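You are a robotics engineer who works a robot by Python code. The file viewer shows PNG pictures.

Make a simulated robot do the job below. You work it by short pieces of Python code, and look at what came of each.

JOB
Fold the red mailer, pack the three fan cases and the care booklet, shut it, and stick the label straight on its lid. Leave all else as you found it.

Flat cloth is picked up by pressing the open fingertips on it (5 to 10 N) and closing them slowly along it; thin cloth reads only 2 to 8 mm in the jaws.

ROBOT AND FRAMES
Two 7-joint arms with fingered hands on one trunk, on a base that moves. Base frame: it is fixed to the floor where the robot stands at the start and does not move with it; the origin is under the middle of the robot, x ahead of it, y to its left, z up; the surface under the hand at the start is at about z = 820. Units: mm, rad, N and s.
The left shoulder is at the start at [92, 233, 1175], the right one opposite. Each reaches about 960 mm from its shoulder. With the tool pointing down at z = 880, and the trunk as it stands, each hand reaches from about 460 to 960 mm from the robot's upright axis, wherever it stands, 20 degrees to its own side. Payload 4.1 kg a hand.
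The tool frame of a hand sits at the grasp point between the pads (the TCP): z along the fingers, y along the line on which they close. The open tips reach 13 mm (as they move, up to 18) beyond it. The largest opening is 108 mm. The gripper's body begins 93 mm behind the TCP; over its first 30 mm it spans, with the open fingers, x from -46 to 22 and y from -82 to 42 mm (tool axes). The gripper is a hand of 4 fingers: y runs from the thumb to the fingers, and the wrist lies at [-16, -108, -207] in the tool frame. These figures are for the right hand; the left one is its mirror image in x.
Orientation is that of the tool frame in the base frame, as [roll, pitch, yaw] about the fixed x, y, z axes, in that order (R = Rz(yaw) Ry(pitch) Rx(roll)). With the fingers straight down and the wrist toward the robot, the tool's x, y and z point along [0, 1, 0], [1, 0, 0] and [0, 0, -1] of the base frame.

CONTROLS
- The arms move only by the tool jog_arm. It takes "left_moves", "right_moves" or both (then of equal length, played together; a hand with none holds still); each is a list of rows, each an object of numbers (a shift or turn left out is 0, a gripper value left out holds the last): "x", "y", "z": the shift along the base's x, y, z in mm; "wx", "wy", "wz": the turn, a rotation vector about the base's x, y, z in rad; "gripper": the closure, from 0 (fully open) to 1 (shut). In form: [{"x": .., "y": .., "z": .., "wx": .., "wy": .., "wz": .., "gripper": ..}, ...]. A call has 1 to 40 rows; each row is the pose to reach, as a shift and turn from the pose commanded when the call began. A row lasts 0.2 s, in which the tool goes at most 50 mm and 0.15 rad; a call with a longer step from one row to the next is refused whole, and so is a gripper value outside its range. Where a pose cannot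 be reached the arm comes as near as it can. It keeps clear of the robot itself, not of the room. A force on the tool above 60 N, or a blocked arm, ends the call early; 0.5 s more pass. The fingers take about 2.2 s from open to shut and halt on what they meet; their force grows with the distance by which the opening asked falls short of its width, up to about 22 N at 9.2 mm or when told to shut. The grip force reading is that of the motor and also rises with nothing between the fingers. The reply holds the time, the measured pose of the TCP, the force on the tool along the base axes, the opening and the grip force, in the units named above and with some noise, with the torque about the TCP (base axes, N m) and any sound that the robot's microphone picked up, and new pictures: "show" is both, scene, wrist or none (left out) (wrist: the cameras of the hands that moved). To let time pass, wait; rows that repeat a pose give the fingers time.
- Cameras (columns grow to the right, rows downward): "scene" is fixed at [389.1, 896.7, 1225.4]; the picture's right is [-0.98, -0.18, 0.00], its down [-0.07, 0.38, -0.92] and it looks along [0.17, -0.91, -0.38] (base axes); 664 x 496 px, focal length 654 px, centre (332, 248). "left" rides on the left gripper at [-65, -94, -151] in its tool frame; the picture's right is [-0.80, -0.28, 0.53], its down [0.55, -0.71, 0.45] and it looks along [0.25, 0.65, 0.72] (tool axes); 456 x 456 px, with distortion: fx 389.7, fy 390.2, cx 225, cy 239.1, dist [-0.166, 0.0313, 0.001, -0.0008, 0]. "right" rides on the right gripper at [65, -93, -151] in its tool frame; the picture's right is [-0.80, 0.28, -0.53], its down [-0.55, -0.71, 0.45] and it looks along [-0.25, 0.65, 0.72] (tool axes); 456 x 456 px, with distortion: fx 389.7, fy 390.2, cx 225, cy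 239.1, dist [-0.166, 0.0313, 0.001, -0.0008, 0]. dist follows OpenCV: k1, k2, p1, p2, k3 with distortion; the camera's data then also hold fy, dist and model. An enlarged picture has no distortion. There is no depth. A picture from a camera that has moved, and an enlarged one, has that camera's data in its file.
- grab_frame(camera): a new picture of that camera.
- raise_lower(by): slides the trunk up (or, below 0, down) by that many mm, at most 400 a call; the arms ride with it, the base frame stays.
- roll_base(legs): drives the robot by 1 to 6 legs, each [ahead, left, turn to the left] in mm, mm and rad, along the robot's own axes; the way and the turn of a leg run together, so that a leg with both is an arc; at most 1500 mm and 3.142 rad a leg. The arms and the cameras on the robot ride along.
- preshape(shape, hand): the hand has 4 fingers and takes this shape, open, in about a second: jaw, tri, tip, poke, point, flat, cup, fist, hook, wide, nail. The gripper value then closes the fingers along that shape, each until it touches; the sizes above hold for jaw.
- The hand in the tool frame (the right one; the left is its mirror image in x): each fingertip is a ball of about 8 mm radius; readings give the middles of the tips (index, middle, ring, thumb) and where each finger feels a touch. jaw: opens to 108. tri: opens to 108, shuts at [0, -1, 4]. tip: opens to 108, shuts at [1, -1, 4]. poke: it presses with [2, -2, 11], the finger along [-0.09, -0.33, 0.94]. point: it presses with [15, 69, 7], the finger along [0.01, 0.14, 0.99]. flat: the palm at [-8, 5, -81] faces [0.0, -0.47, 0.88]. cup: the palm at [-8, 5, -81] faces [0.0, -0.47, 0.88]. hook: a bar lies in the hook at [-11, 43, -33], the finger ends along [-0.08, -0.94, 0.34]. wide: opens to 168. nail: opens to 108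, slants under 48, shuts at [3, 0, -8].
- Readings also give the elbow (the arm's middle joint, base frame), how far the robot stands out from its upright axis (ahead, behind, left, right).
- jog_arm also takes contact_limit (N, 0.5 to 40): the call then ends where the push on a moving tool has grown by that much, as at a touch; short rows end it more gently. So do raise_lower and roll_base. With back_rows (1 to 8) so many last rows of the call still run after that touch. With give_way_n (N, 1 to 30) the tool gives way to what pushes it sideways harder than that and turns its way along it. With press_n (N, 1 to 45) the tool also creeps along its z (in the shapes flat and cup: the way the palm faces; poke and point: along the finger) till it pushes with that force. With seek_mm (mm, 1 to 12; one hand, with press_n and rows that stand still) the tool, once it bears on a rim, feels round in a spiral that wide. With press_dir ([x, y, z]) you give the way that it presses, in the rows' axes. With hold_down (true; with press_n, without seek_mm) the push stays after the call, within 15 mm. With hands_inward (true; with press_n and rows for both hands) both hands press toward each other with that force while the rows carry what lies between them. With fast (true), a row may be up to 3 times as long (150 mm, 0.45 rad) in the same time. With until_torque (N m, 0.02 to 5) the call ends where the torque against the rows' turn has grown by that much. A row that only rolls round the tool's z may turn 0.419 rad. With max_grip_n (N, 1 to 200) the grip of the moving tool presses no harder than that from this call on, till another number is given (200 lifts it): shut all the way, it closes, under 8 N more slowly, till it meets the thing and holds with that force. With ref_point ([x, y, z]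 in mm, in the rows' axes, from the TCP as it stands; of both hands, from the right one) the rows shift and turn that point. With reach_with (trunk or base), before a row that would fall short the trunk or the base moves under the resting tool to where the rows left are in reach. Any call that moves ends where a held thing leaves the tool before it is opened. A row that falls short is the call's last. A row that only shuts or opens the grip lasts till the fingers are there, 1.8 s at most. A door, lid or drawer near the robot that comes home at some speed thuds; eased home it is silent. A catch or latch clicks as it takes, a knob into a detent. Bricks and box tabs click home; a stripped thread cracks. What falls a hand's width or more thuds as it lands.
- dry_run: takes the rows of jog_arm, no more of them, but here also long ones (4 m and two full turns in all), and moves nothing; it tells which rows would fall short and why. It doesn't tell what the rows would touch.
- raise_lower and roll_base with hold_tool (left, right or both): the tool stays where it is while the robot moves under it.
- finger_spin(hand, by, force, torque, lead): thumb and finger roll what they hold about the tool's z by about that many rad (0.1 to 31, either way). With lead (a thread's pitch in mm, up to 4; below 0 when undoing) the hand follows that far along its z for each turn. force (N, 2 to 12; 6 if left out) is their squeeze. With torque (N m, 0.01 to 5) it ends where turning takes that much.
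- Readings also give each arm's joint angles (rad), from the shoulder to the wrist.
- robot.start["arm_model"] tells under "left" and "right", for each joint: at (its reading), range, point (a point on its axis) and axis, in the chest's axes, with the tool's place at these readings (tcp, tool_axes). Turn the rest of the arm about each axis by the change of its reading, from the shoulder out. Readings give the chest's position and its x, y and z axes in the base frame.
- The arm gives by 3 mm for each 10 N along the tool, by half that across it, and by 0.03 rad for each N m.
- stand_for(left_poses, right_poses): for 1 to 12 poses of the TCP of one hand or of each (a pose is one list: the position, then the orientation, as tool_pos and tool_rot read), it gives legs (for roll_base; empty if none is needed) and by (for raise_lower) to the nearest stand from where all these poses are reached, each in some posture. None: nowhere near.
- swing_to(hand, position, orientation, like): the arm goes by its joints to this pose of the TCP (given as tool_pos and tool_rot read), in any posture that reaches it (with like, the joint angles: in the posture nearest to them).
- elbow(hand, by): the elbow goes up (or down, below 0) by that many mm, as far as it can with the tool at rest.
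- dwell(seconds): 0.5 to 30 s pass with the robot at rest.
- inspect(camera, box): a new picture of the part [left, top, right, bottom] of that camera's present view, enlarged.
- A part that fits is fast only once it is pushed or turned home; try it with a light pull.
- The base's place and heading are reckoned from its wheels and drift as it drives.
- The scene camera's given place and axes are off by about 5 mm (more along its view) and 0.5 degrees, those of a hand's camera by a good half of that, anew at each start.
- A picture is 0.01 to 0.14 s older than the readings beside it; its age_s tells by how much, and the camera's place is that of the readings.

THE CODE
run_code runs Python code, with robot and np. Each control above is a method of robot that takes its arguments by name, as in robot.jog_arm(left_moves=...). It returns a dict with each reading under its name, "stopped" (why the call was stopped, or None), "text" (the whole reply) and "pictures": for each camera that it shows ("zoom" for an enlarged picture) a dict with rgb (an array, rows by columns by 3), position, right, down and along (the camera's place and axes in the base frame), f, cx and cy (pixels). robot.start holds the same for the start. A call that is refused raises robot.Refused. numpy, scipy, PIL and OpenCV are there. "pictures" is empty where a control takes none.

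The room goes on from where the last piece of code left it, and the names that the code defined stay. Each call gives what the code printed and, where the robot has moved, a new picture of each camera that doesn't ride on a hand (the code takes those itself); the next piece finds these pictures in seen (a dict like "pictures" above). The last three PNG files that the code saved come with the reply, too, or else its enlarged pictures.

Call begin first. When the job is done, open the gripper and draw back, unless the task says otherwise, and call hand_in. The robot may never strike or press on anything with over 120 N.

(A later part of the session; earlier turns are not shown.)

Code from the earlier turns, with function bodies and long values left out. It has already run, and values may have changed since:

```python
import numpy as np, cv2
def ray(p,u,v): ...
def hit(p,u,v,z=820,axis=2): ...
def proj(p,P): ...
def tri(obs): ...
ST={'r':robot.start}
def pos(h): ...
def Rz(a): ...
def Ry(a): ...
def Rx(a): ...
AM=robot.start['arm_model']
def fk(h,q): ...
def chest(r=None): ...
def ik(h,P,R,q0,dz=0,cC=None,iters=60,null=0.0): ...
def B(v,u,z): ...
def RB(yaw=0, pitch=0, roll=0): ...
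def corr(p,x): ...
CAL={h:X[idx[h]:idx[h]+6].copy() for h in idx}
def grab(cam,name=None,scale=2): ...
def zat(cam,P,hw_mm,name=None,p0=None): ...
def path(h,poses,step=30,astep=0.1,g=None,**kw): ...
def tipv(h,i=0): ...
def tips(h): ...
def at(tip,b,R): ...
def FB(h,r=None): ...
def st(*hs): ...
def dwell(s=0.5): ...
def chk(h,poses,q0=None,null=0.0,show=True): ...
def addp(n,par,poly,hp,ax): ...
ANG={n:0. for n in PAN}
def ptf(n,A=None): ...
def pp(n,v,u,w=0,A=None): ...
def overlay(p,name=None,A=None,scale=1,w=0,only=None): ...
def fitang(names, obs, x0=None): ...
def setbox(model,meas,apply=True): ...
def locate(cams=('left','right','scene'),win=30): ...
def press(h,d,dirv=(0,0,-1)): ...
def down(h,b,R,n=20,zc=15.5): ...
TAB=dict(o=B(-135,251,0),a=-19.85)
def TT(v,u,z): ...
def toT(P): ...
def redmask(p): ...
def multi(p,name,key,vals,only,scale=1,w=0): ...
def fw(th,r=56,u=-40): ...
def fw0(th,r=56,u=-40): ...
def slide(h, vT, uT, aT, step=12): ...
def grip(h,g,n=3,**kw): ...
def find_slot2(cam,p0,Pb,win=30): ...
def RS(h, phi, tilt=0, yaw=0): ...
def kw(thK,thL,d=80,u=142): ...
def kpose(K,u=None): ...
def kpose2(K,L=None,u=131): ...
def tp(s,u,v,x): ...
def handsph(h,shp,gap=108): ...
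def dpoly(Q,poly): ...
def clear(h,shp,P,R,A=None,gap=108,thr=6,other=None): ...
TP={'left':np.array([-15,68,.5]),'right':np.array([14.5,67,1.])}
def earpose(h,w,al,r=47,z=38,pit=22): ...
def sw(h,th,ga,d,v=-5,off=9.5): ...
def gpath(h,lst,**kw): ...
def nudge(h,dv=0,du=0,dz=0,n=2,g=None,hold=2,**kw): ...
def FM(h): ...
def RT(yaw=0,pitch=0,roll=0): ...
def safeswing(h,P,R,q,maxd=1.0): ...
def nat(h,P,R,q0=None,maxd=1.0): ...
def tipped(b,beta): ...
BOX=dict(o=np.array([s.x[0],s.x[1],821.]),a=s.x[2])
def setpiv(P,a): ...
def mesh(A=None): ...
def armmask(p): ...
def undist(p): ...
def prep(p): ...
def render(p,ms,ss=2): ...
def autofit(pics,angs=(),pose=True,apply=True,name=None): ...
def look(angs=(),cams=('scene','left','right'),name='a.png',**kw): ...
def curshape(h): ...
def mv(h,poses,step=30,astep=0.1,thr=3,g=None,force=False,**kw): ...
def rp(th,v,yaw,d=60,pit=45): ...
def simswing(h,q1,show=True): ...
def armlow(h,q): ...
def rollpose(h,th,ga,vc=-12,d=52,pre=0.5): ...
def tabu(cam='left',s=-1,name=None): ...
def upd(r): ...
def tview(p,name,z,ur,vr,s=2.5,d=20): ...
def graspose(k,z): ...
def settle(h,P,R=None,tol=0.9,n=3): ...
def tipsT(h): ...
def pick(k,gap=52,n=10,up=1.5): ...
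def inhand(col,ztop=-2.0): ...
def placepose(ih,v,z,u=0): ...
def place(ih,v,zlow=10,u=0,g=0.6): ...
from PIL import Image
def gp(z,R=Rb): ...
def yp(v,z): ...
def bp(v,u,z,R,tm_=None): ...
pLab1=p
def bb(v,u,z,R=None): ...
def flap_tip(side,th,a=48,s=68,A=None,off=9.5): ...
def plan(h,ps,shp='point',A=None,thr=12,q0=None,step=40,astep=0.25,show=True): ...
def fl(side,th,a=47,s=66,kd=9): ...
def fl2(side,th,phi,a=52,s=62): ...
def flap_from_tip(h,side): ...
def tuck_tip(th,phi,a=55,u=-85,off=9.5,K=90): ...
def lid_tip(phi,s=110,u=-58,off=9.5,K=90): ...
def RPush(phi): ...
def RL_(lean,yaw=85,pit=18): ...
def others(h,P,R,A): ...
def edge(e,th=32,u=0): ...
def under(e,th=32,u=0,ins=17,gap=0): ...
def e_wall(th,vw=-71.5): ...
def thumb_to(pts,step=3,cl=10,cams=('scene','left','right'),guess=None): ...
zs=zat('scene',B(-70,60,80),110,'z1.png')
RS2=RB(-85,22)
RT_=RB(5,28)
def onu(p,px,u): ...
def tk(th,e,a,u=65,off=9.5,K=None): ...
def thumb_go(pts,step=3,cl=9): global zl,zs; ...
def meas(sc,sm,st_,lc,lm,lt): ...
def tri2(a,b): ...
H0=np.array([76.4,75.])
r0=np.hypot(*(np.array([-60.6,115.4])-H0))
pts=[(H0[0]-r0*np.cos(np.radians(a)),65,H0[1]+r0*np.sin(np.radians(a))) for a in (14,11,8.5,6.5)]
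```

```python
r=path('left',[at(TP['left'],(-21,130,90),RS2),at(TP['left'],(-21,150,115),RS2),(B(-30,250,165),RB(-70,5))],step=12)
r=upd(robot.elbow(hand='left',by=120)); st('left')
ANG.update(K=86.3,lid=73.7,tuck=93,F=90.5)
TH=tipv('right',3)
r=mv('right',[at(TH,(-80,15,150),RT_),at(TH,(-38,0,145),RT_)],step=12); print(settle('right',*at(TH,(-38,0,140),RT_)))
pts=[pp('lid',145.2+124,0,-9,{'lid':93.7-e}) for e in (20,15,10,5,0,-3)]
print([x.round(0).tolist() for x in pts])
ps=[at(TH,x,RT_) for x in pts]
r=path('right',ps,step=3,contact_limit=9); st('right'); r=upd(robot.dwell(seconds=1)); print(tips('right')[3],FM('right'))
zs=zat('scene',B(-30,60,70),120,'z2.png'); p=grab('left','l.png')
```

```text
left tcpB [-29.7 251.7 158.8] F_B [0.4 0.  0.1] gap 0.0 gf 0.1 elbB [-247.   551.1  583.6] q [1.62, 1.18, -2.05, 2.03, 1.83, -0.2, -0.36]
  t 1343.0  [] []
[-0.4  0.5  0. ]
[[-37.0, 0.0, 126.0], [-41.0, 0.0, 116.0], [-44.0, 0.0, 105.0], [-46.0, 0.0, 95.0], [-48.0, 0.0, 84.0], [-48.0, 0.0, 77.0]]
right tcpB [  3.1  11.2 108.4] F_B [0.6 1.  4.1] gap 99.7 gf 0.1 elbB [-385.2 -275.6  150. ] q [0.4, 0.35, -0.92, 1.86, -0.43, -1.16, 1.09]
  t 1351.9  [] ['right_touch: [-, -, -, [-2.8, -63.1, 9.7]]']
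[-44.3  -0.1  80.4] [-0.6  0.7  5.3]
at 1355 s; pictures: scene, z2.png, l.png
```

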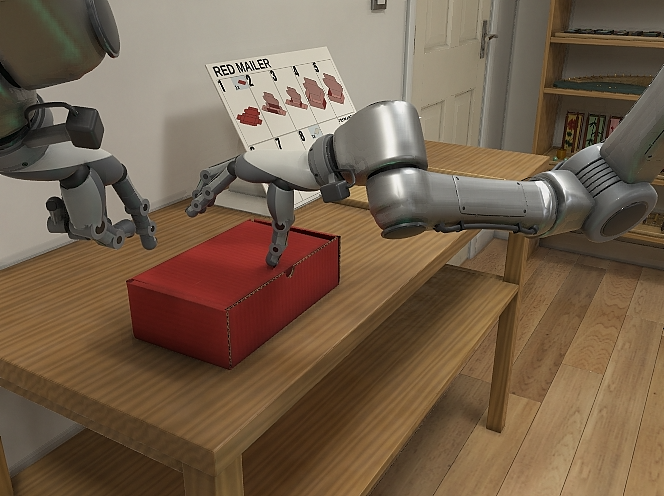

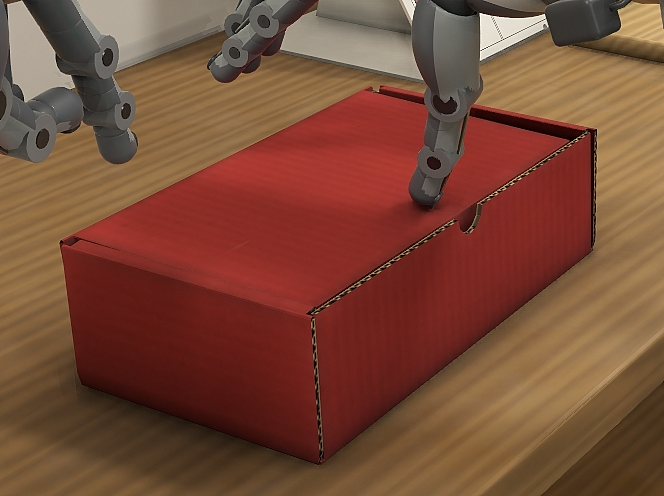

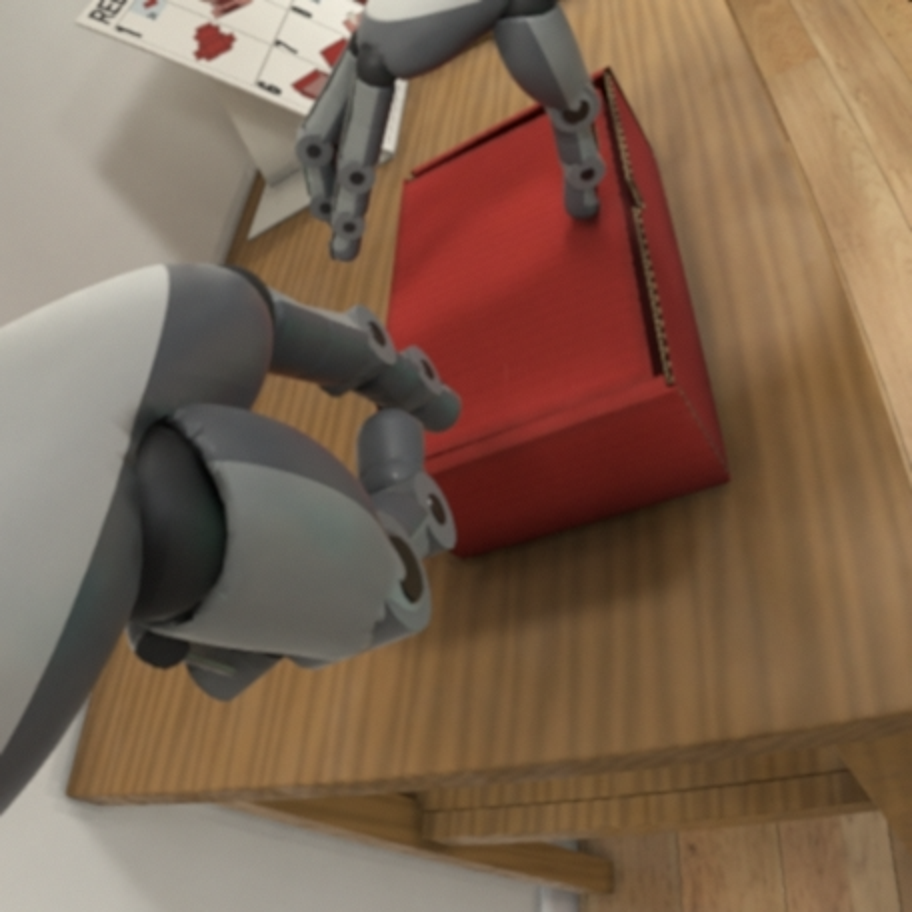

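```python
r=upd(robot.dwell(seconds=8)); print(FM('right'))
TH=tipv('right',3); t=tips('right')[3]
r=path('right',[at(TH,t+[0,0,12],RT_),at(TH,t+[-10,-10,45],RT_),at(TH,t+[-50,-60,75],RT_)],step=5)
r=upd(robot.dwell(seconds=3))
zs=zat('scene',B(-30,60,70),120,'z2.png'); p=grab('left','l.png')
ANG.update(lid=93,tuck=84)
pics=[grab(c) for c in ('scene','left','right')]
autofit(pics,('lid','K'),pose=True,name='a.png'); print(toT(BOX['o']),BOX['a']-TAB['a'])
```

```text
[-0.5  0.5  5. ]
fit dv,du [2.8 0.4] rot 0.11 {'lid': 90.9, 'K': 88.3} rms 0.113
[ 151.4 -242.3    0. ] 1.7207878082864951
at 1373 s; pictures: scene, z2.png, l.png, a.png
```

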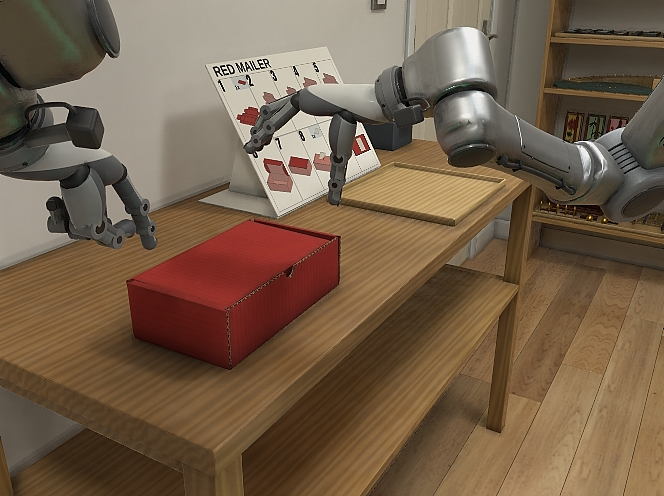

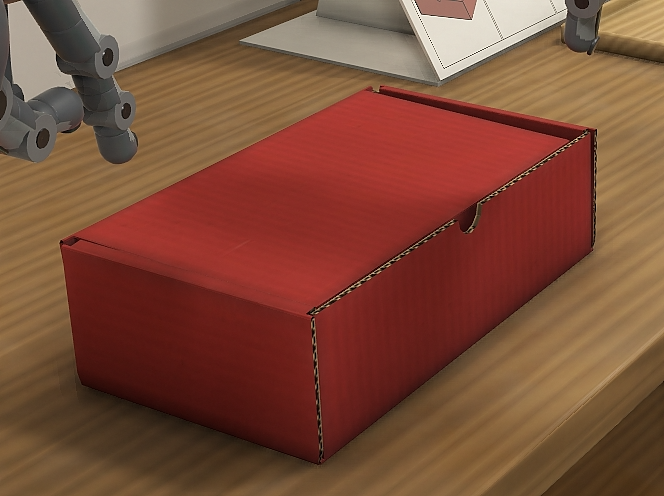

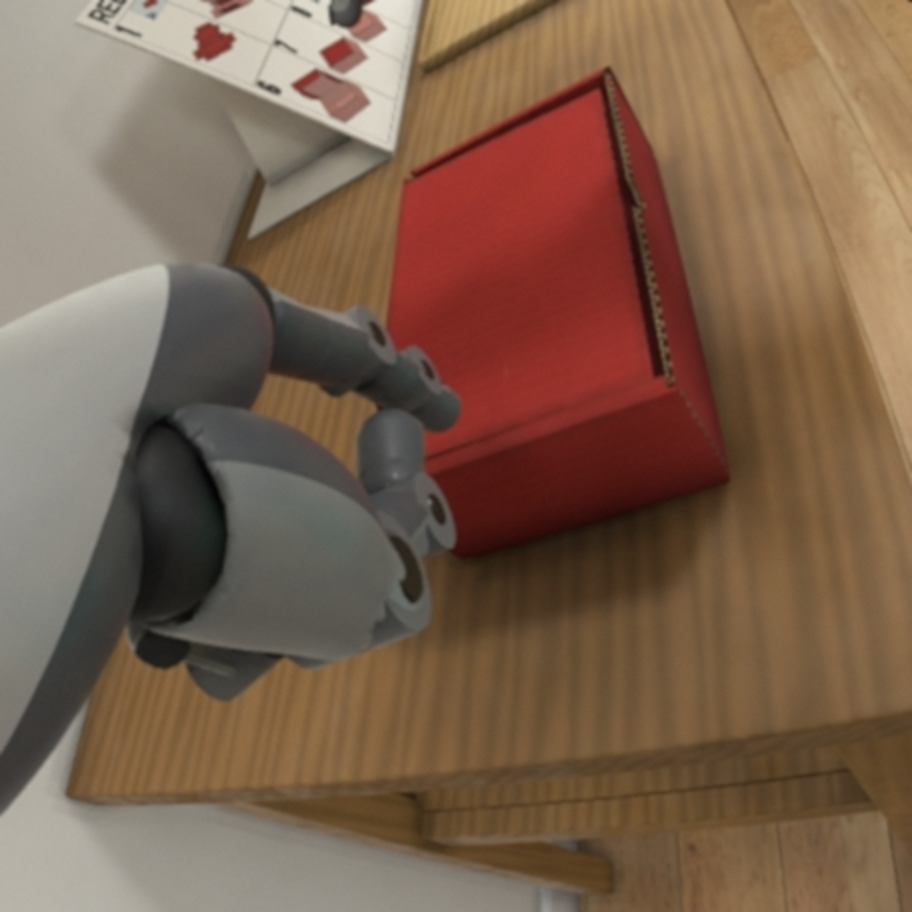

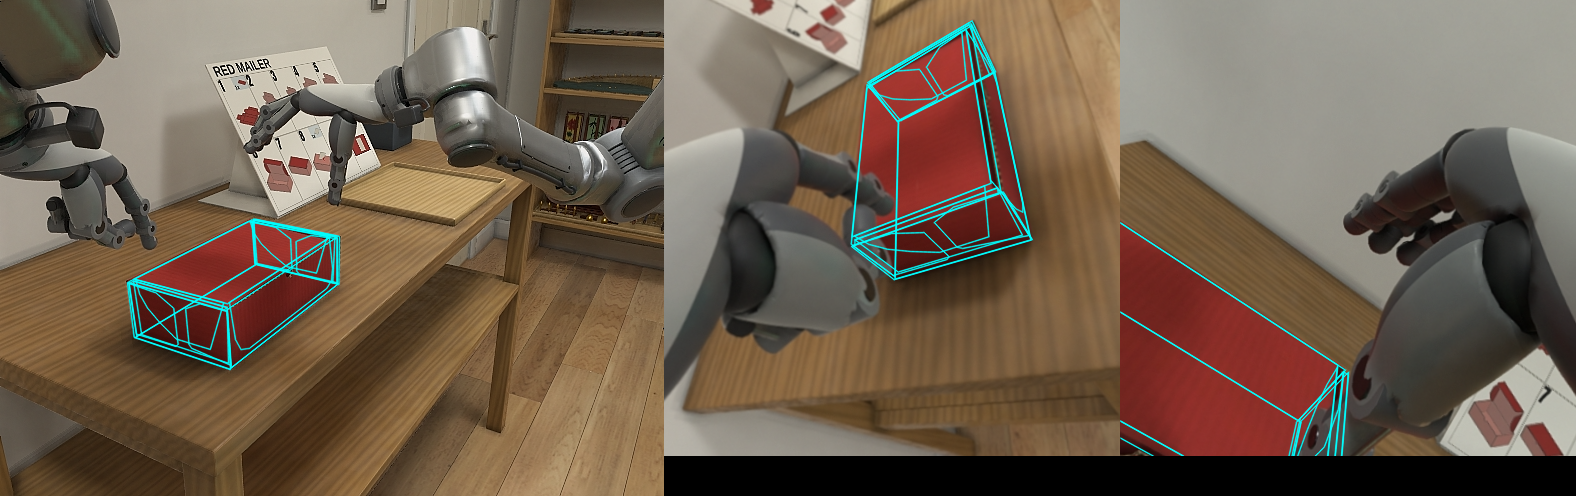

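```python
BOX['o']=B(-2,0,0); ANG.update(K=86.5,lid=95,F=90.5,tuck=84)
r=upd(robot.elbow(hand='left',by=-110))
RSt=RB(-88,0); TH=tipv('right',3)
psL=[at(TP['left'],(60,140,135),RSt),at(TP['left'],(100,20,115),RSt),at(TP['left'],(98,0,66),RSt)]
r=mv('left',psL,step=20); print(settle('left',*psL[-1]),tips('left')[0])
psR=[at(TH,(-100,-10,110),RT_),at(TH,(-90,0,48),RT_)]
r=mv('right',psR,step=15); print(settle('right',*psR[-1]))
r=path('right',[at(TH,(-80.5,0,48),RT_)],step=3); print(tips('right')[3],FB('right'))
r=path('left',[at(TP['left'],(70,0,66),RSt)],step=1.5,contact_limit=5); r=upd(robot.dwell(seconds=1.5)); print(tips('left')[0],FM('left'),FM('right'),tips('right')[3])
zs=zat('scene',B(-10,60,70),120,'z2.png'); p=grab('right','r.png')
```

```text
[-0.1 -1.4  0.3] [97.1  4.3 64.7]
[-0.7 -0.6  0.5]
[-81.    0.5  46.6] [-0.6  0.8  0.8]
[74.3  3.7 65.3] [ 4.9  0.1 -0.2] [-4.7 -0.4  0.4] [-83.5   0.5  46.3]
at 1392 s; pictures: scene, z2.png, r.png
```

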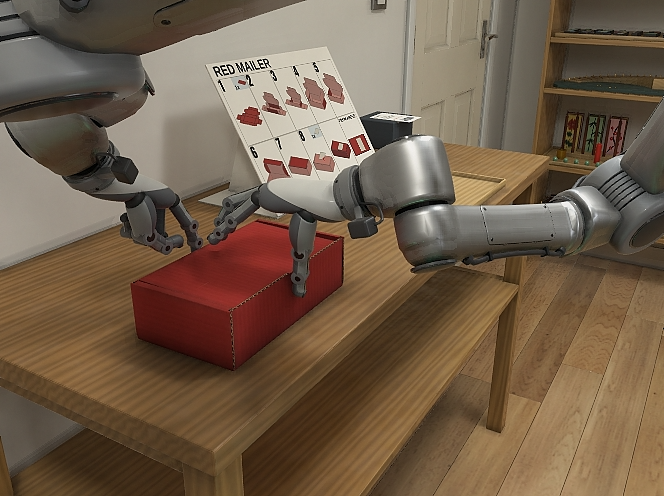

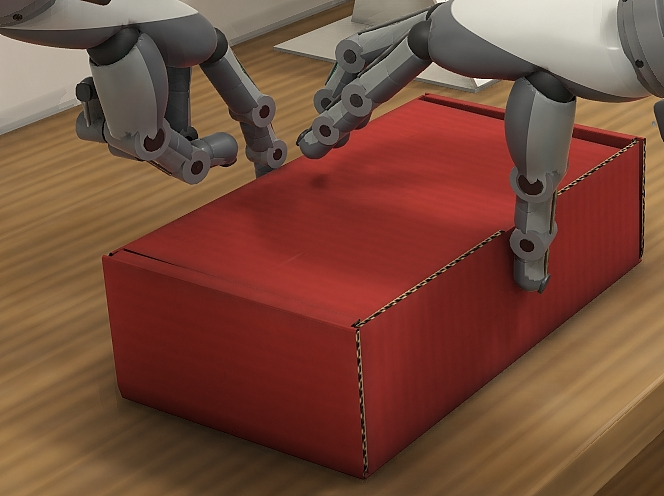

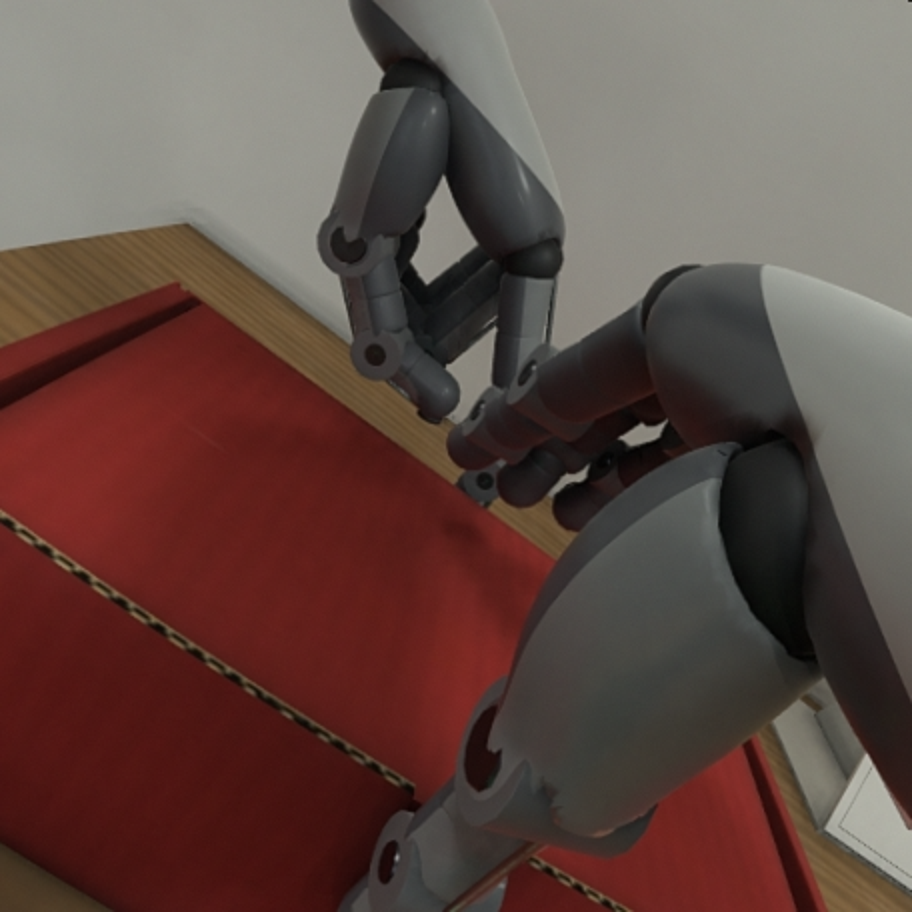

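```python
r=upd(robot.dwell(seconds=4))
r=path('left',[at(TP['left'],(95,2,66),RSt)],step=3); r=path('right',[at(TH,(-100,0,48),RT_)],step=4)
r=mv('left',[at(TP['left'],(100,10,115),RSt),at(TP['left'],(60,140,135),RSt),(B(-30,250,175),RB(-70,5))],step=25)
r=mv('right',[at(TH,(-105,-10,110),RT_),(B(-60,-230,170),RB(10,15))],step=25)
r=upd(robot.elbow(hand='left',by=100)); r=upd(robot.dwell(seconds=2))
ANG.update(K=90,lid=91,F=90,tuck=89)
pics=[grab(c) for c in ('scene','left','right')]
autofit(pics,(),pose=True); autofit(pics,(),pose=True,name='a.png'); print(toT(BOX['o']),BOX['a']-TAB['a'])
zs=zat('scene',B(-10,40,60),130,'z2.png'); p=grab('left','l.png')
```

```text
fit dv,du [5.5 1.2] rot -0.9 {} rms 0.122
fit dv,du [0. 0.] rot 0.02 {} rms 0.122
[ 154.9 -241.     0. ] 0.8445463643356526
at 1410 s; pictures: scene, a.png, z2.png, l.png
```

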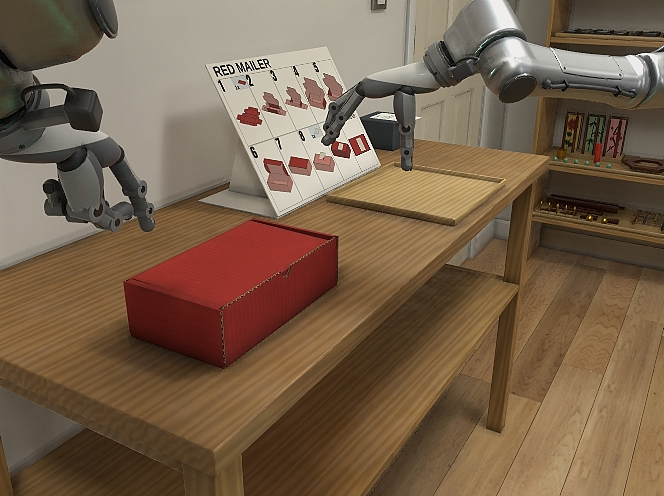

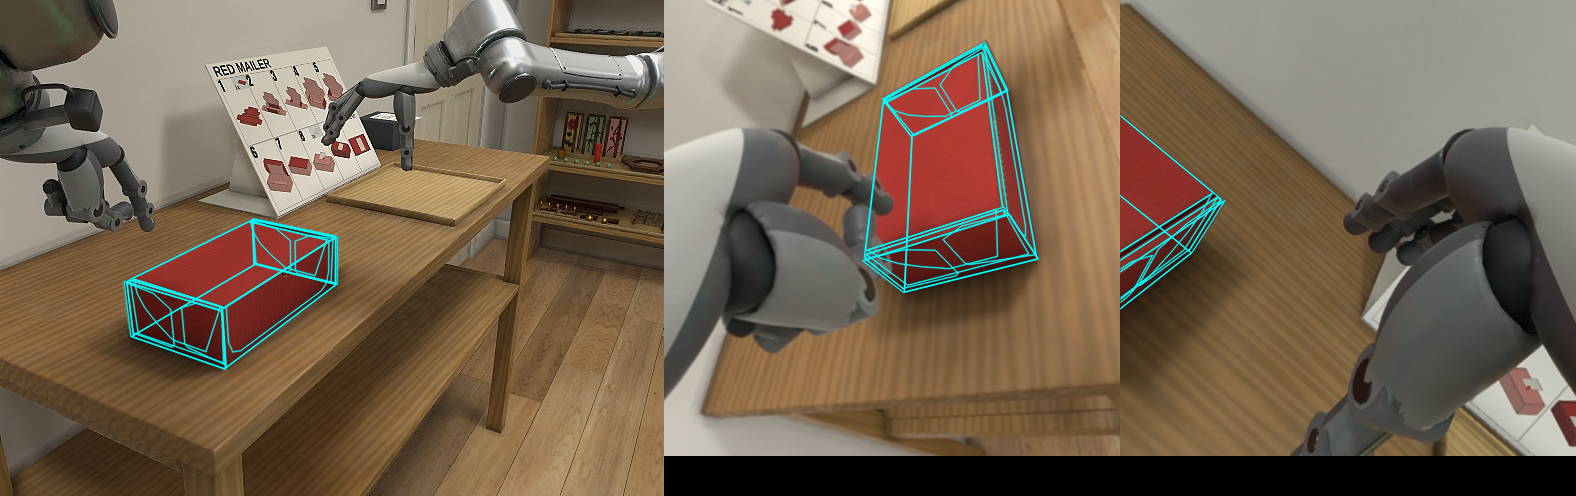

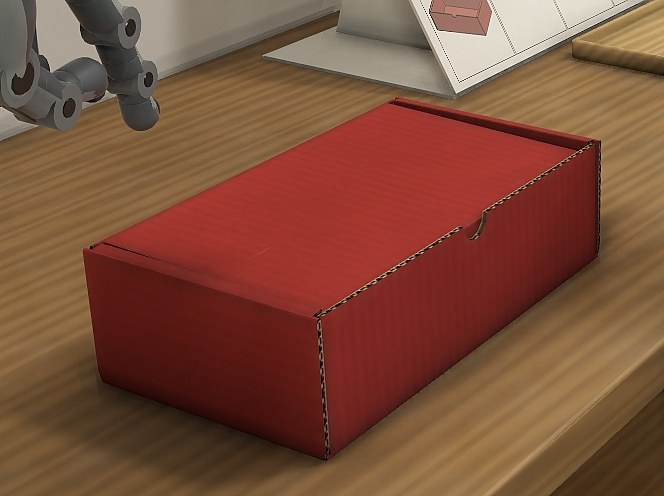

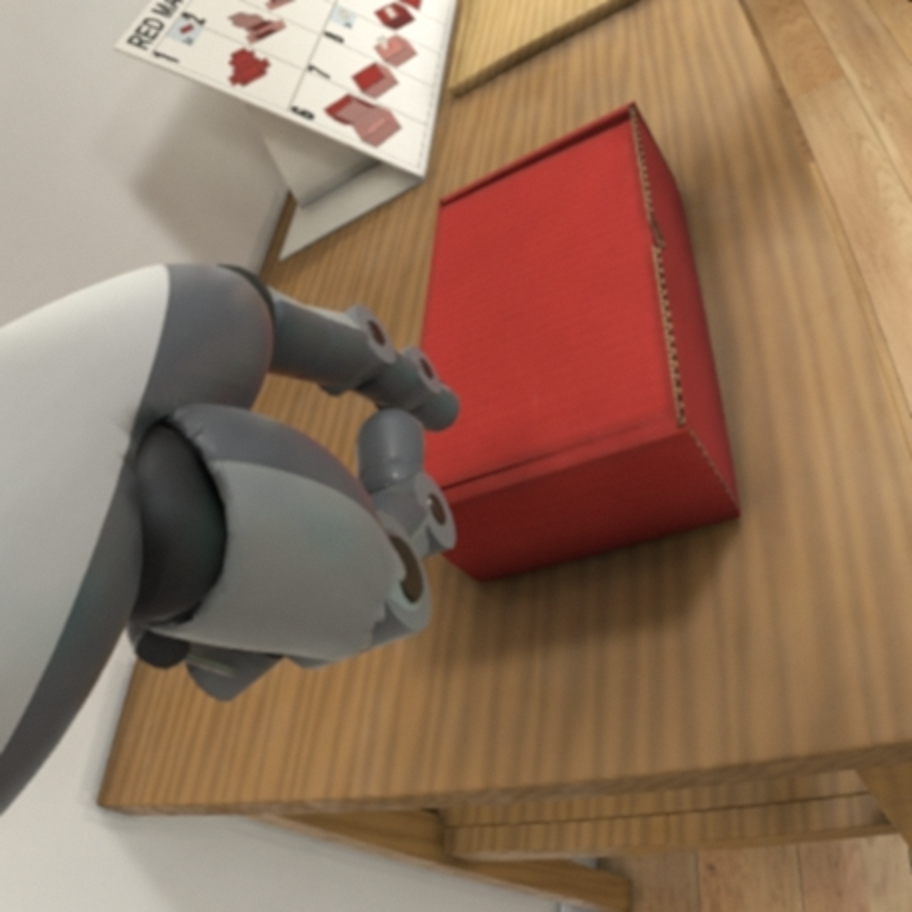

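```python
Rv=RT(-35,15)
ps=[(TT(90,-700,190),RT(-10,15)),(TT(140,-880,190),Rv)]
q=plan('right',ps,shp='jaw',show=False); print(np.round(q,2))
r=mv('right',ps,step=35); st('right')
pR=grab('right','r.png')
z=robot.inspect(camera='scene',box=[352,98,432,158]); zS=z['pictures']['zoom']; Image.fromarray(zS['rgb']).save('z1.png')
```

```text
every row is in reach
[ 0.1  1.2 -0.2  1.6  0.5 -0.9  1.1]
right tcpB [ -22.5 -639.3  188.5] F_B [-0.7 -0.9  0.3] gap 104.6 gf 0.1 elbB [-505.5 -536.2  341.9] q [0.14, 1.19, -0.2, 1.65, 0.45, -0.96, 1.04]
  t 1414.1  [] []
at 1414 s; pictures: scene, r.png, z1.png
```

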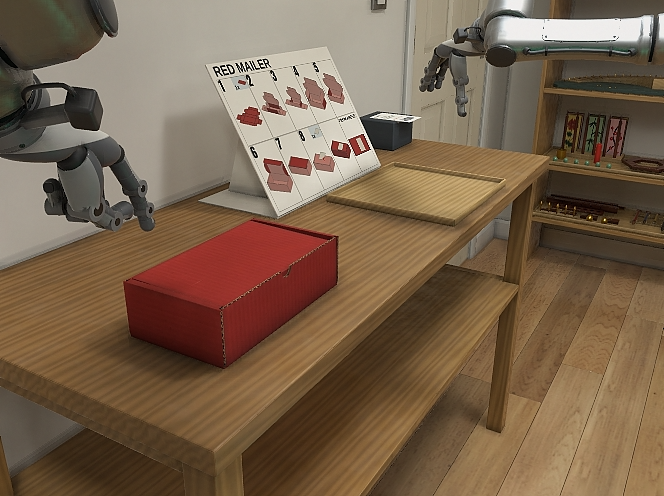

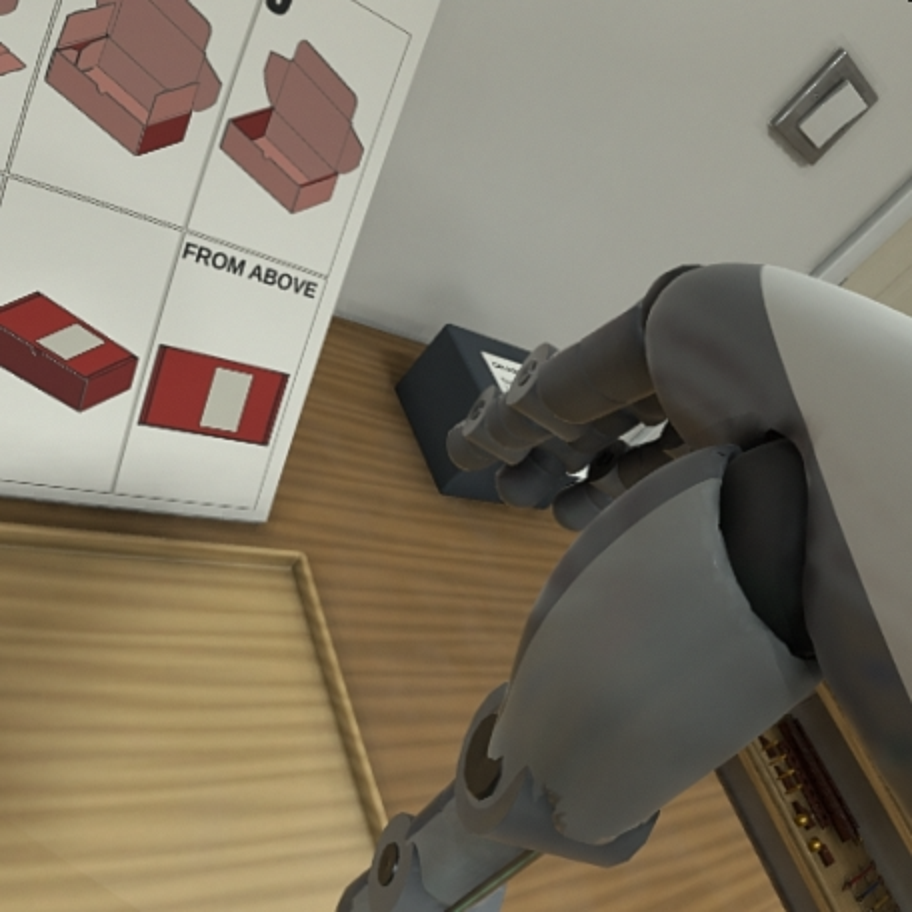

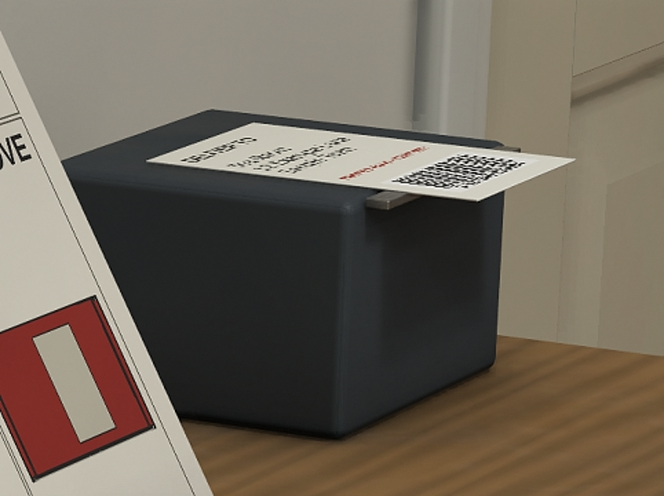

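```python
def tri_w(obs):
    A=np.zeros((3,3)); b=np.zeros(3); res=[]
    rs=[]
    for p,px in obs:
        q=undist(p) if False else p
        d=ray(p,px); o=np.array(p['position']); d=d/np.linalg.norm(d); M=np.eye(3)-np.outer(d,d); A+=M; b+=M@o; rs.append((o,M))
    X=np.linalg.solve(A,b); return X,[round(float(np.linalg.norm(M@(X-o))),1) for o,M in rs]
```

```text
at 1414 s; pictures: none, as the robot has not moved
```

```python
import inspect as _ins
pS=grab('scene','s.png',2)
pR=grab('right','r.png',2)
print(proj(pS,TT(400,-1150,75)),proj(pR,TT(400,-1150,75)))
zS2=zat('scene',TT(380,-1150,60),130,'zs.png',pS)
print(zS2['rgb'].shape)
```

```text
[[382.8 120.1]] [[250.4 197.8]]
(496, 664, 3)
at 1414 s; pictures: s.png, r.png, zs.png
```

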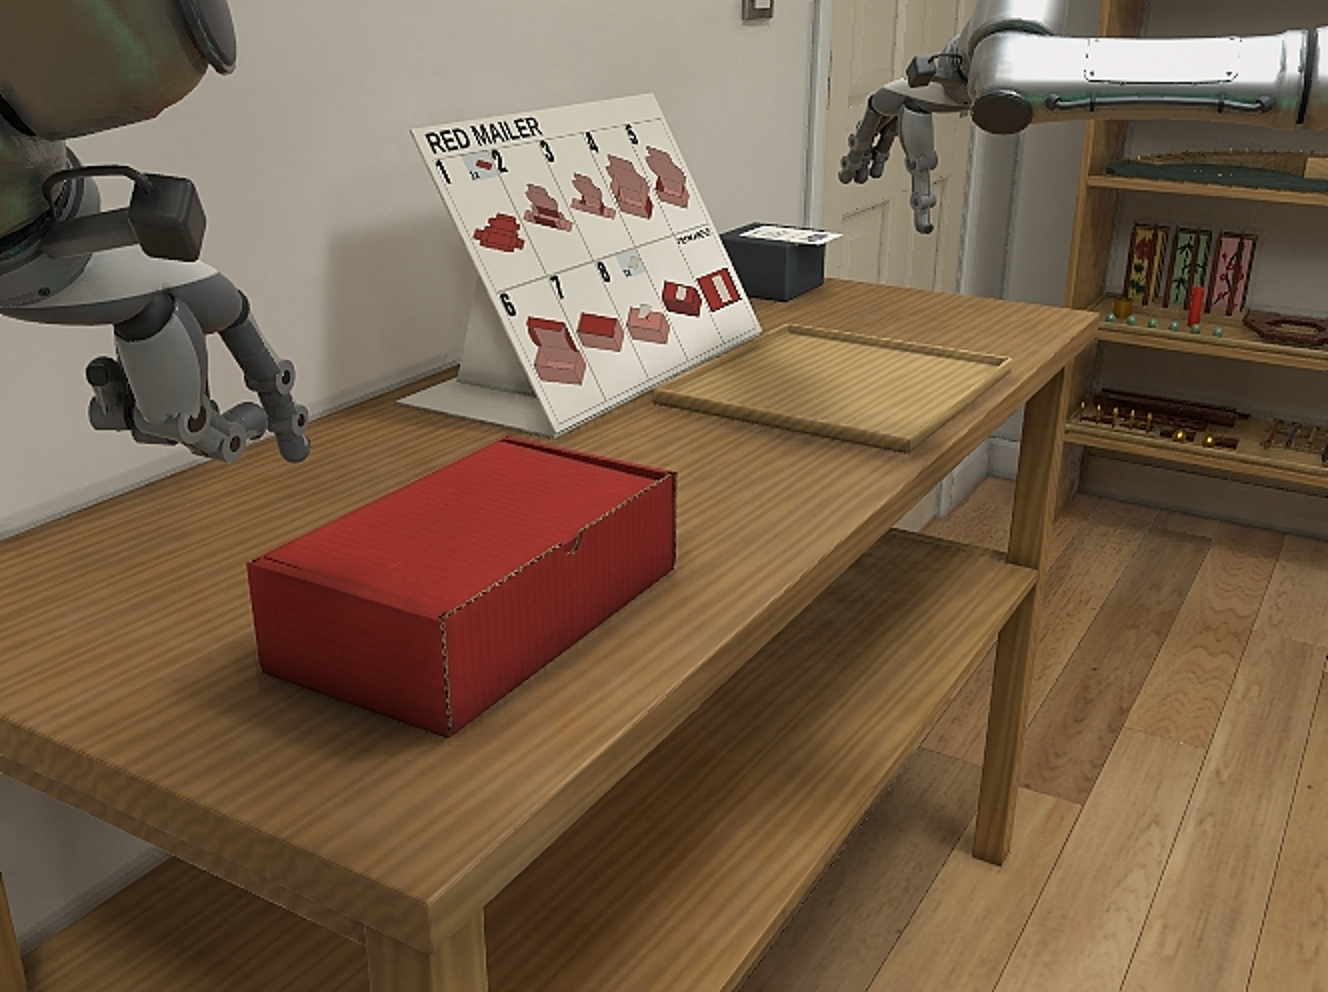

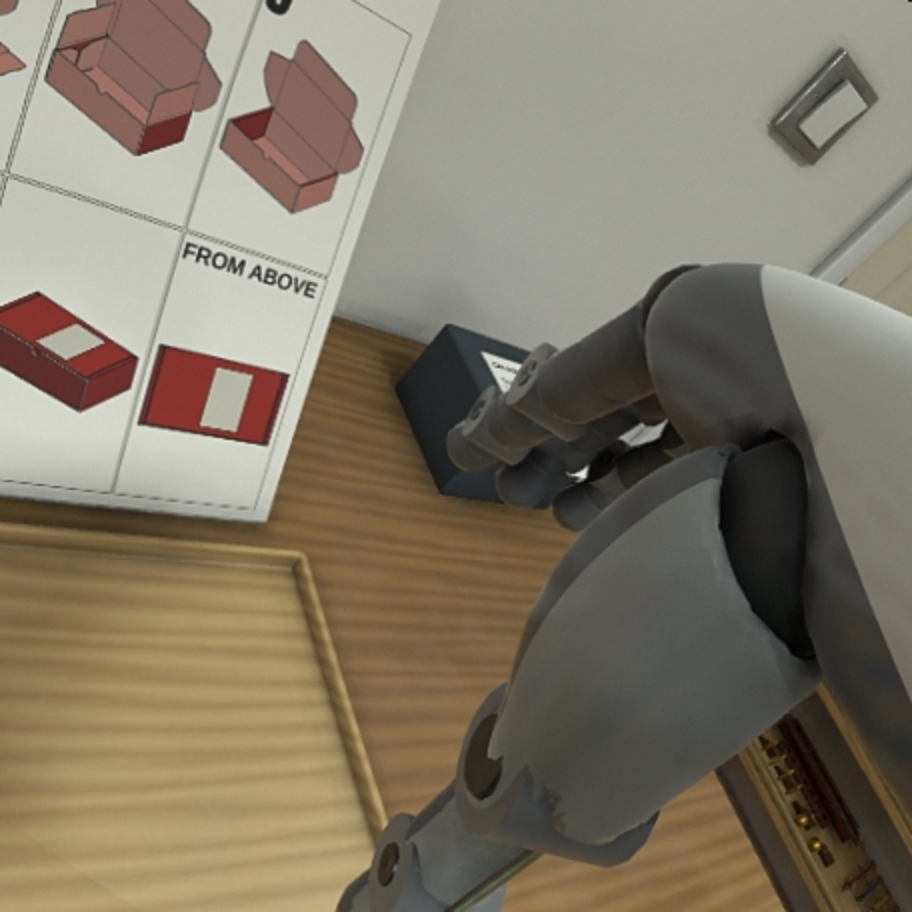

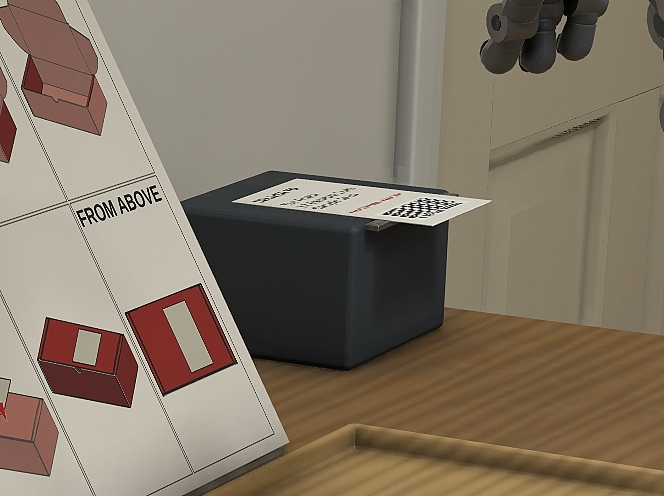

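```python
zSc=corr(zS,CAL['scene'])
for nm,a,b in [('FL',(327,23),(146,161)),('FR',(352,35),(251,122)),('NR',(399.5,99),(577,159)),('NL',(373,90.5),(477,201))]:
    X,e=tri([(pLab1,*a),(zSc,*b)]); print(nm,toT(X).round(1),np.round(e,1))
for nm,b in [('FL',(231,202)),('FR',(296,178.5)),('NR',(492,200.5)),('NL',(431,225.5))]:
    print(nm,[toT(hit(zS2,*b,z=821+z)).round(1) for z in (70,80)])
for nm,b in [('botNL',(350,371)),('botNR',(443,328))]:
    print(nm,toT(hit(zS2,*b,z=821)).round(1))
q=plan('right',[(TT(140,-900,230),RT(-65,25))],'jaw')
```

```text
FL [  432.  -1137.1    80.5] [0. 0.]
FR [  404.1 -1153.7    92.6] [0.3 0.3]
NR [  314.9 -1197.8    83.6] [1.8 1.8]
NL [  320.8 -1139.7    79.7] [0.4 0.4]
FL [array([  457., -1185.,    70.]), array([  433.2, -1138.8,    80. ])]
FR [array([  457.7, -1263.9,    70. ]), array([  433.9, -1215.3,    80. ])]
NR [array([  340.9, -1263.8,    70. ]), array([  320.6, -1215.2,    80. ])]
NL [array([  340.8, -1184.8,    70. ]), array([  320.5, -1138.5,    80. ])]
botNL [  362.6 -1140.6     0. ]
botNR [  361.7 -1255.5     0. ]
  [-23.0, -646.0, 202.0] [0.18, 1.14, -0.2, 1.64, 0.28, -1.11, 1.18] e 0.1 m 0.87 low (307, 272) 
  [-24.0, -652.0, 216.0] [0.24, 1.09, -0.22, 1.63, 0.14, -1.27, 1.3] e 0.1 m 0.74 low (311, 276) 
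  [-25.0, -659.0, 230.0] [0.31, 1.04, -0.25, 1.59, 0.02, -1.42, 1.4] e 0.1 m 0.58 low (314, 279) 
every row is in reach
at 1414 s; pictures: scene
```

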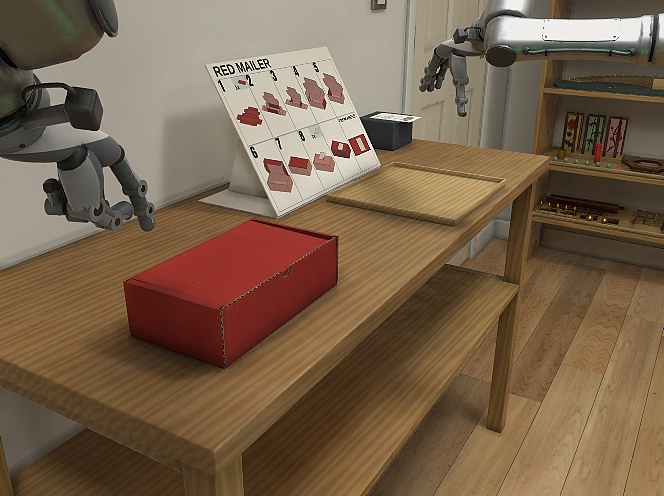

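```python
print('shelf foot',toT(hit(pS,1048/2,528/2,z=0)),toT(hit(pS,1327/2,560/2,z=0)),'leg',toT(hit(pS,995/2,863/2,z=0)),'table corner',toT(hit(pS,1098/2,312/2,z=821)),toT(hit(pS,830/2,280/2,z=821)))
def RU(yaw=0,dip=0,roll=0,a=None):
    # palm up: fingers forward (dip>0: pointing down), thumb on top
    a=TAB['a'] if a is None else a
    R0=np.array([[0,-1,0],[0,0,-1],[1,0,0]],float).T
    return Rz(a+yaw)@Ry(dip)@Rx(roll)@R0
print(RU(0,0,0,0))
c,C=chest()
rng=np.random.default_rng(0)
def sols(h,P,R,cC,n=25):
    rg=np.array(AM[h]['range']); out=[]
    for i in range(n):
        q0=rg[:,0]+(rg[:,1]-rg[:,0])*(0.2+0.6*rng.random(7))
        q,e,m,pts=ik(h,P,R,q0,cC=cC,null=0.05,iters=80)
        if e<1.5: out.append((m,q,pts))
    out.sort(key=lambda t:-t[0]); return out
for du in (-610,):
  cC=(c+Rz(TAB['a'])@np.array([30,du,0.]),C)
  for yaw in (0,-20,20):
    o=sols('right',TT(330,-1177,80),RU(yaw,0),cC)
    print(du,yaw,len(o))
    for m,q,pts in o[:6:2]: print('   ',round(m,2),np.round(q,2).tolist(),'elb',toT(pts[3]).round(0))
```

```text
shelf foot [  306.  -2523.1  -821. ] [ -277.7 -2670.3  -821. ] leg [   34.3 -1244.7  -821. ] table corner [    5.9 -1305.3     0. ] [  367.3 -1290.2     0. ]
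[[ 0.  0.  1.]
 [-1.  0.  0.]
 [ 0. -1.  0.]]
-610 0 22
    1.08 [0.79, 0.99, -1.44, 1.44, -0.09, -0.55, -1.37] elb [ -134. -1317.   342.]
    1.06 [0.61, 0.91, -1.1, 1.46, 0.02, -0.6, -1.73] elb [ -164. -1308.   290.]
    1.01 [0.86, 1.0, -1.55, 1.43, -0.14, -0.54, -1.24] elb [ -123. -1316.   359.]
-610 -20 15
    1.05 [0.83, 0.86, -1.43, 1.45, 0.06, -0.96, -1.28] elb [ -105. -1279.   324.]
    1.02 [0.62, 0.74, -1.02, 1.42, -0.03, -0.99, -1.6] elb [ -144. -1260.   255.]
    0.85 [0.43, 0.45, -0.51, 1.38, -0.18, -0.98, -2.07] elb [ -183. -1183.   175.]
-610 20 23
    1.22 [0.73, 1.03, -1.34, 1.27, -0.28, -0.06, -1.45] elb [ -153. -1331.   342.]
    1.08 [0.62, 0.97, -0.98, 1.12, -1.35, 0.23, -0.58] elb [ -165. -1323.   312.]
    0.94 [0.4, 0.66, -0.21, 1.12, -1.92, 0.64, -0.64] elb [ -200. -1262.   214.]
at 1414 s; pictures: none, as the robot has not moved
```

```python
TAB0={'o':TAB['o'].copy(),'a':TAB['a']}; BOX0={'o':BOX['o'].copy(),'a':BOX['a']}
pose0=list(ST['r']['robot x, y, heading'])
r=upd(robot.roll_base(legs=[[25,-610,0]]))
st(); print(ST['r']['robot x, y, heading'],toT(list(ST['r']['robot x, y, heading'][:2])+[821]))
print('L',toT(pos('left')),'R',toT(pos('right')))
pL=grab('left','l.png'); pR=grab('right','r.png')
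```

```text
left tcpB [ -26.8 -358.1  175. ] F_B [ 0.  -1.4 -0.3] gap 0.0 gf 0.1 elbB [-259.5  -48.6  589.2] q [1.62, 1.22, -2.01, 2.06, 1.84, -0.21, -0.36]
right tcpB [   -8.8 -1243.2   187.4] F_B [ 0.1 -0.2  0.1] gap 104.6 gf 0.1 elbB [ -490.7 -1143.1   340.7] q [0.14, 1.19, -0.2, 1.65, 0.45, -0.96, 1.04]
  t 1418.1  [] []
[-113.7, -156.5, -0.352] [-454.7 -800.     0. ]
L [ 133.4 -599.4  175. ] R [  164.5 -1484.2   187.4]
at 1418 s; pictures: scene, l.png, r.png
```

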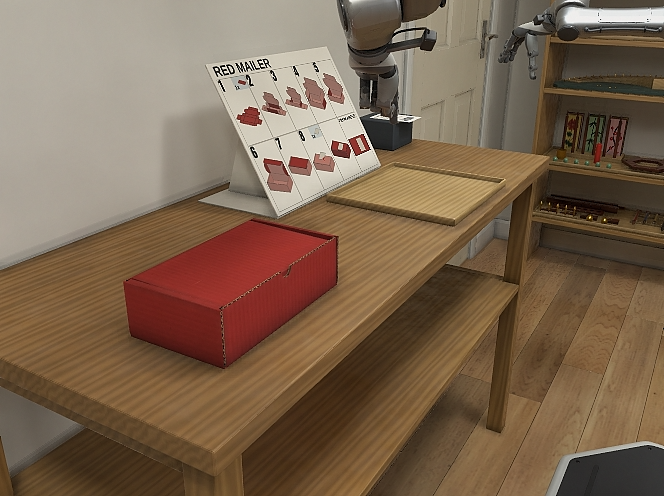

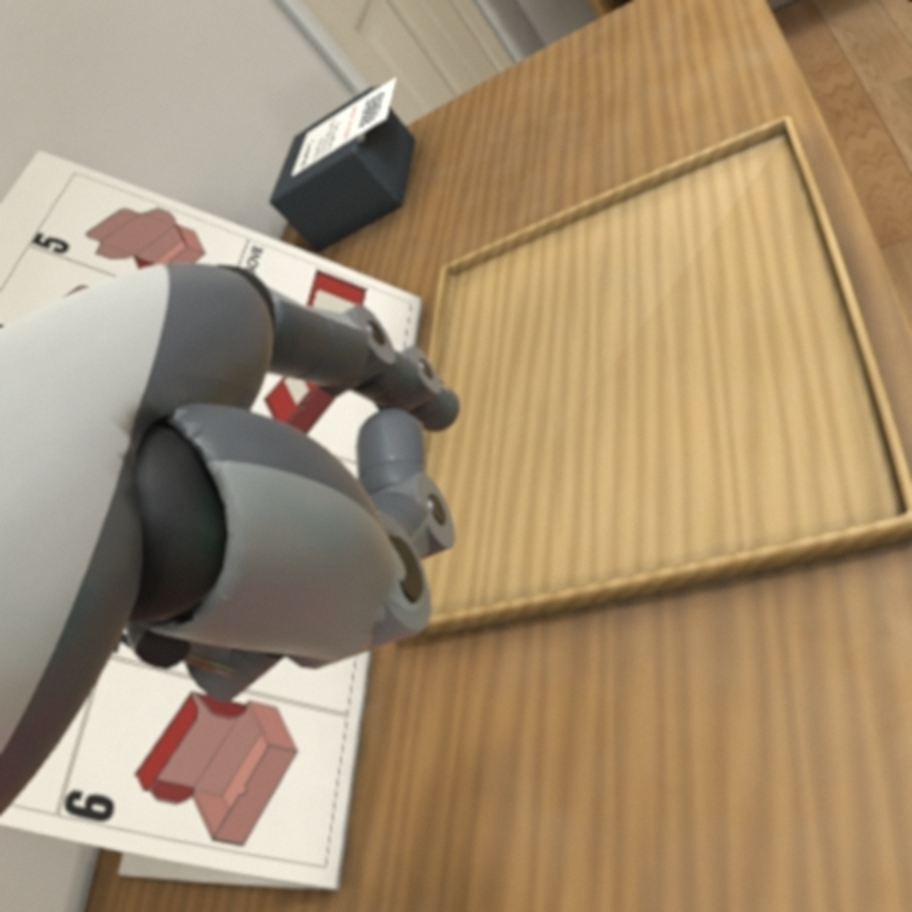

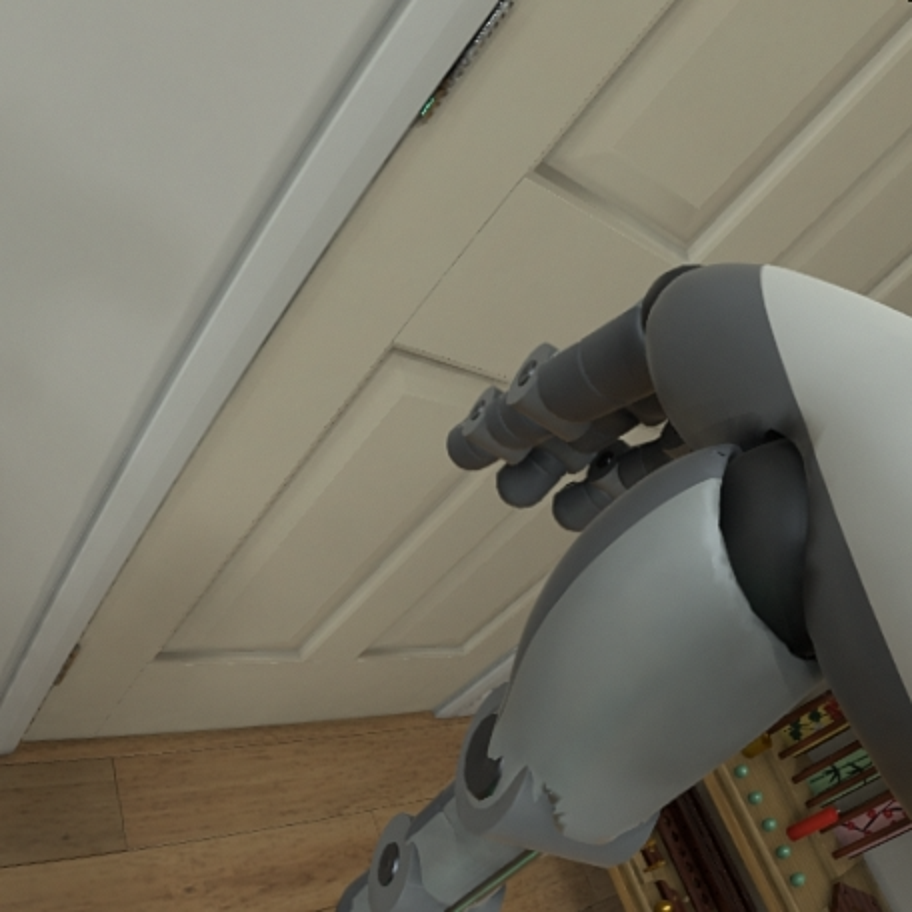

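```python
Pt,Rt=TT(170,-1400,230),RU(0,0)
q0=np.array(ST['r']['right_joint angles'])
q1,e,m,pts=ik('right',Pt,Rt,[0.61,0.95,-1.1,1.46,0.02,-0.6,-1.73],null=0.02)
print(q1.round(2),e,m,toT(pts[3]))
c,C=chest()
for s in np.linspace(0,1,11):
    q=q0+(q1-q0)*s; p,R_,pts,ax=fk('right',q); P=c+C@p; R=C@R_
    nm,Cs,rs=handsph('right','jaw',108); W=np.array([toT(w) for w in P+Cs@R.T])
    print(round(s,1),toT(P).round(0),'min z',(W[:,2]-rs).min().round(0),'max u',(W[:,1]+rs).max().round(0),'max v',(W[:,0]+rs).max().round(0),'elb',toT(c+C@pts[3]).round(0))
```

```text
[ 0.2  1.6 -0.8  1.8  0.  -0.2 -1.5] 0.00015895068484350356 0.7394547331812249 [ -339.1 -1420.5   485.4]
0.0 [  162. -1482.   190.] min z 164.0 max u -1333.0 max v 226.0 elb [ -317. -1390.   338.]
0.1 [  164. -1484.   196.] min z 171.0 max u -1326.0 max v 235.0 elb [ -318. -1396.   352.]
0.2 [  166. -1486.   204.] min z 184.0 max u -1330.0 max v 239.0 elb [ -320. -1401.   367.]
0.3 [  170. -1487.   212.] min z 200.0 max u -1326.0 max v 244.0 elb [ -321. -1405.   381.]
0.4 [  175. -1485.   221.] min z 197.0 max u -1322.0 max v 247.0 elb [ -323. -1409.   396.]
0.5 [  179. -1481.   229.] min z 192.0 max u -1319.0 max v 247.0 elb [ -325. -1412.   410.]
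0.6 [  184. -1472.   236.] min z 186.0 max u -1318.0 max v 242.0 elb [ -327. -1415.   425.]
0.7 [  186. -1458.   240.] min z 177.0 max u -1317.0 max v 233.0 elb [ -330. -1417.   440.]
0.8 [  186. -1441.   241.] min z 168.0 max u -1318.0 max v 219.0 elb [ -333. -1419.   455.]
0.9 [  181. -1421.   238.] min z 161.0 max u -1319.0 max v 201.0 elb [ -336. -1420.   470.]
1.0 [  170. -1400.   230.] min z 153.0 max u -1322.0 max v 182.0 elb [ -339. -1421.   485.]
at 1418 s; pictures: none, as the robot has not moved
```

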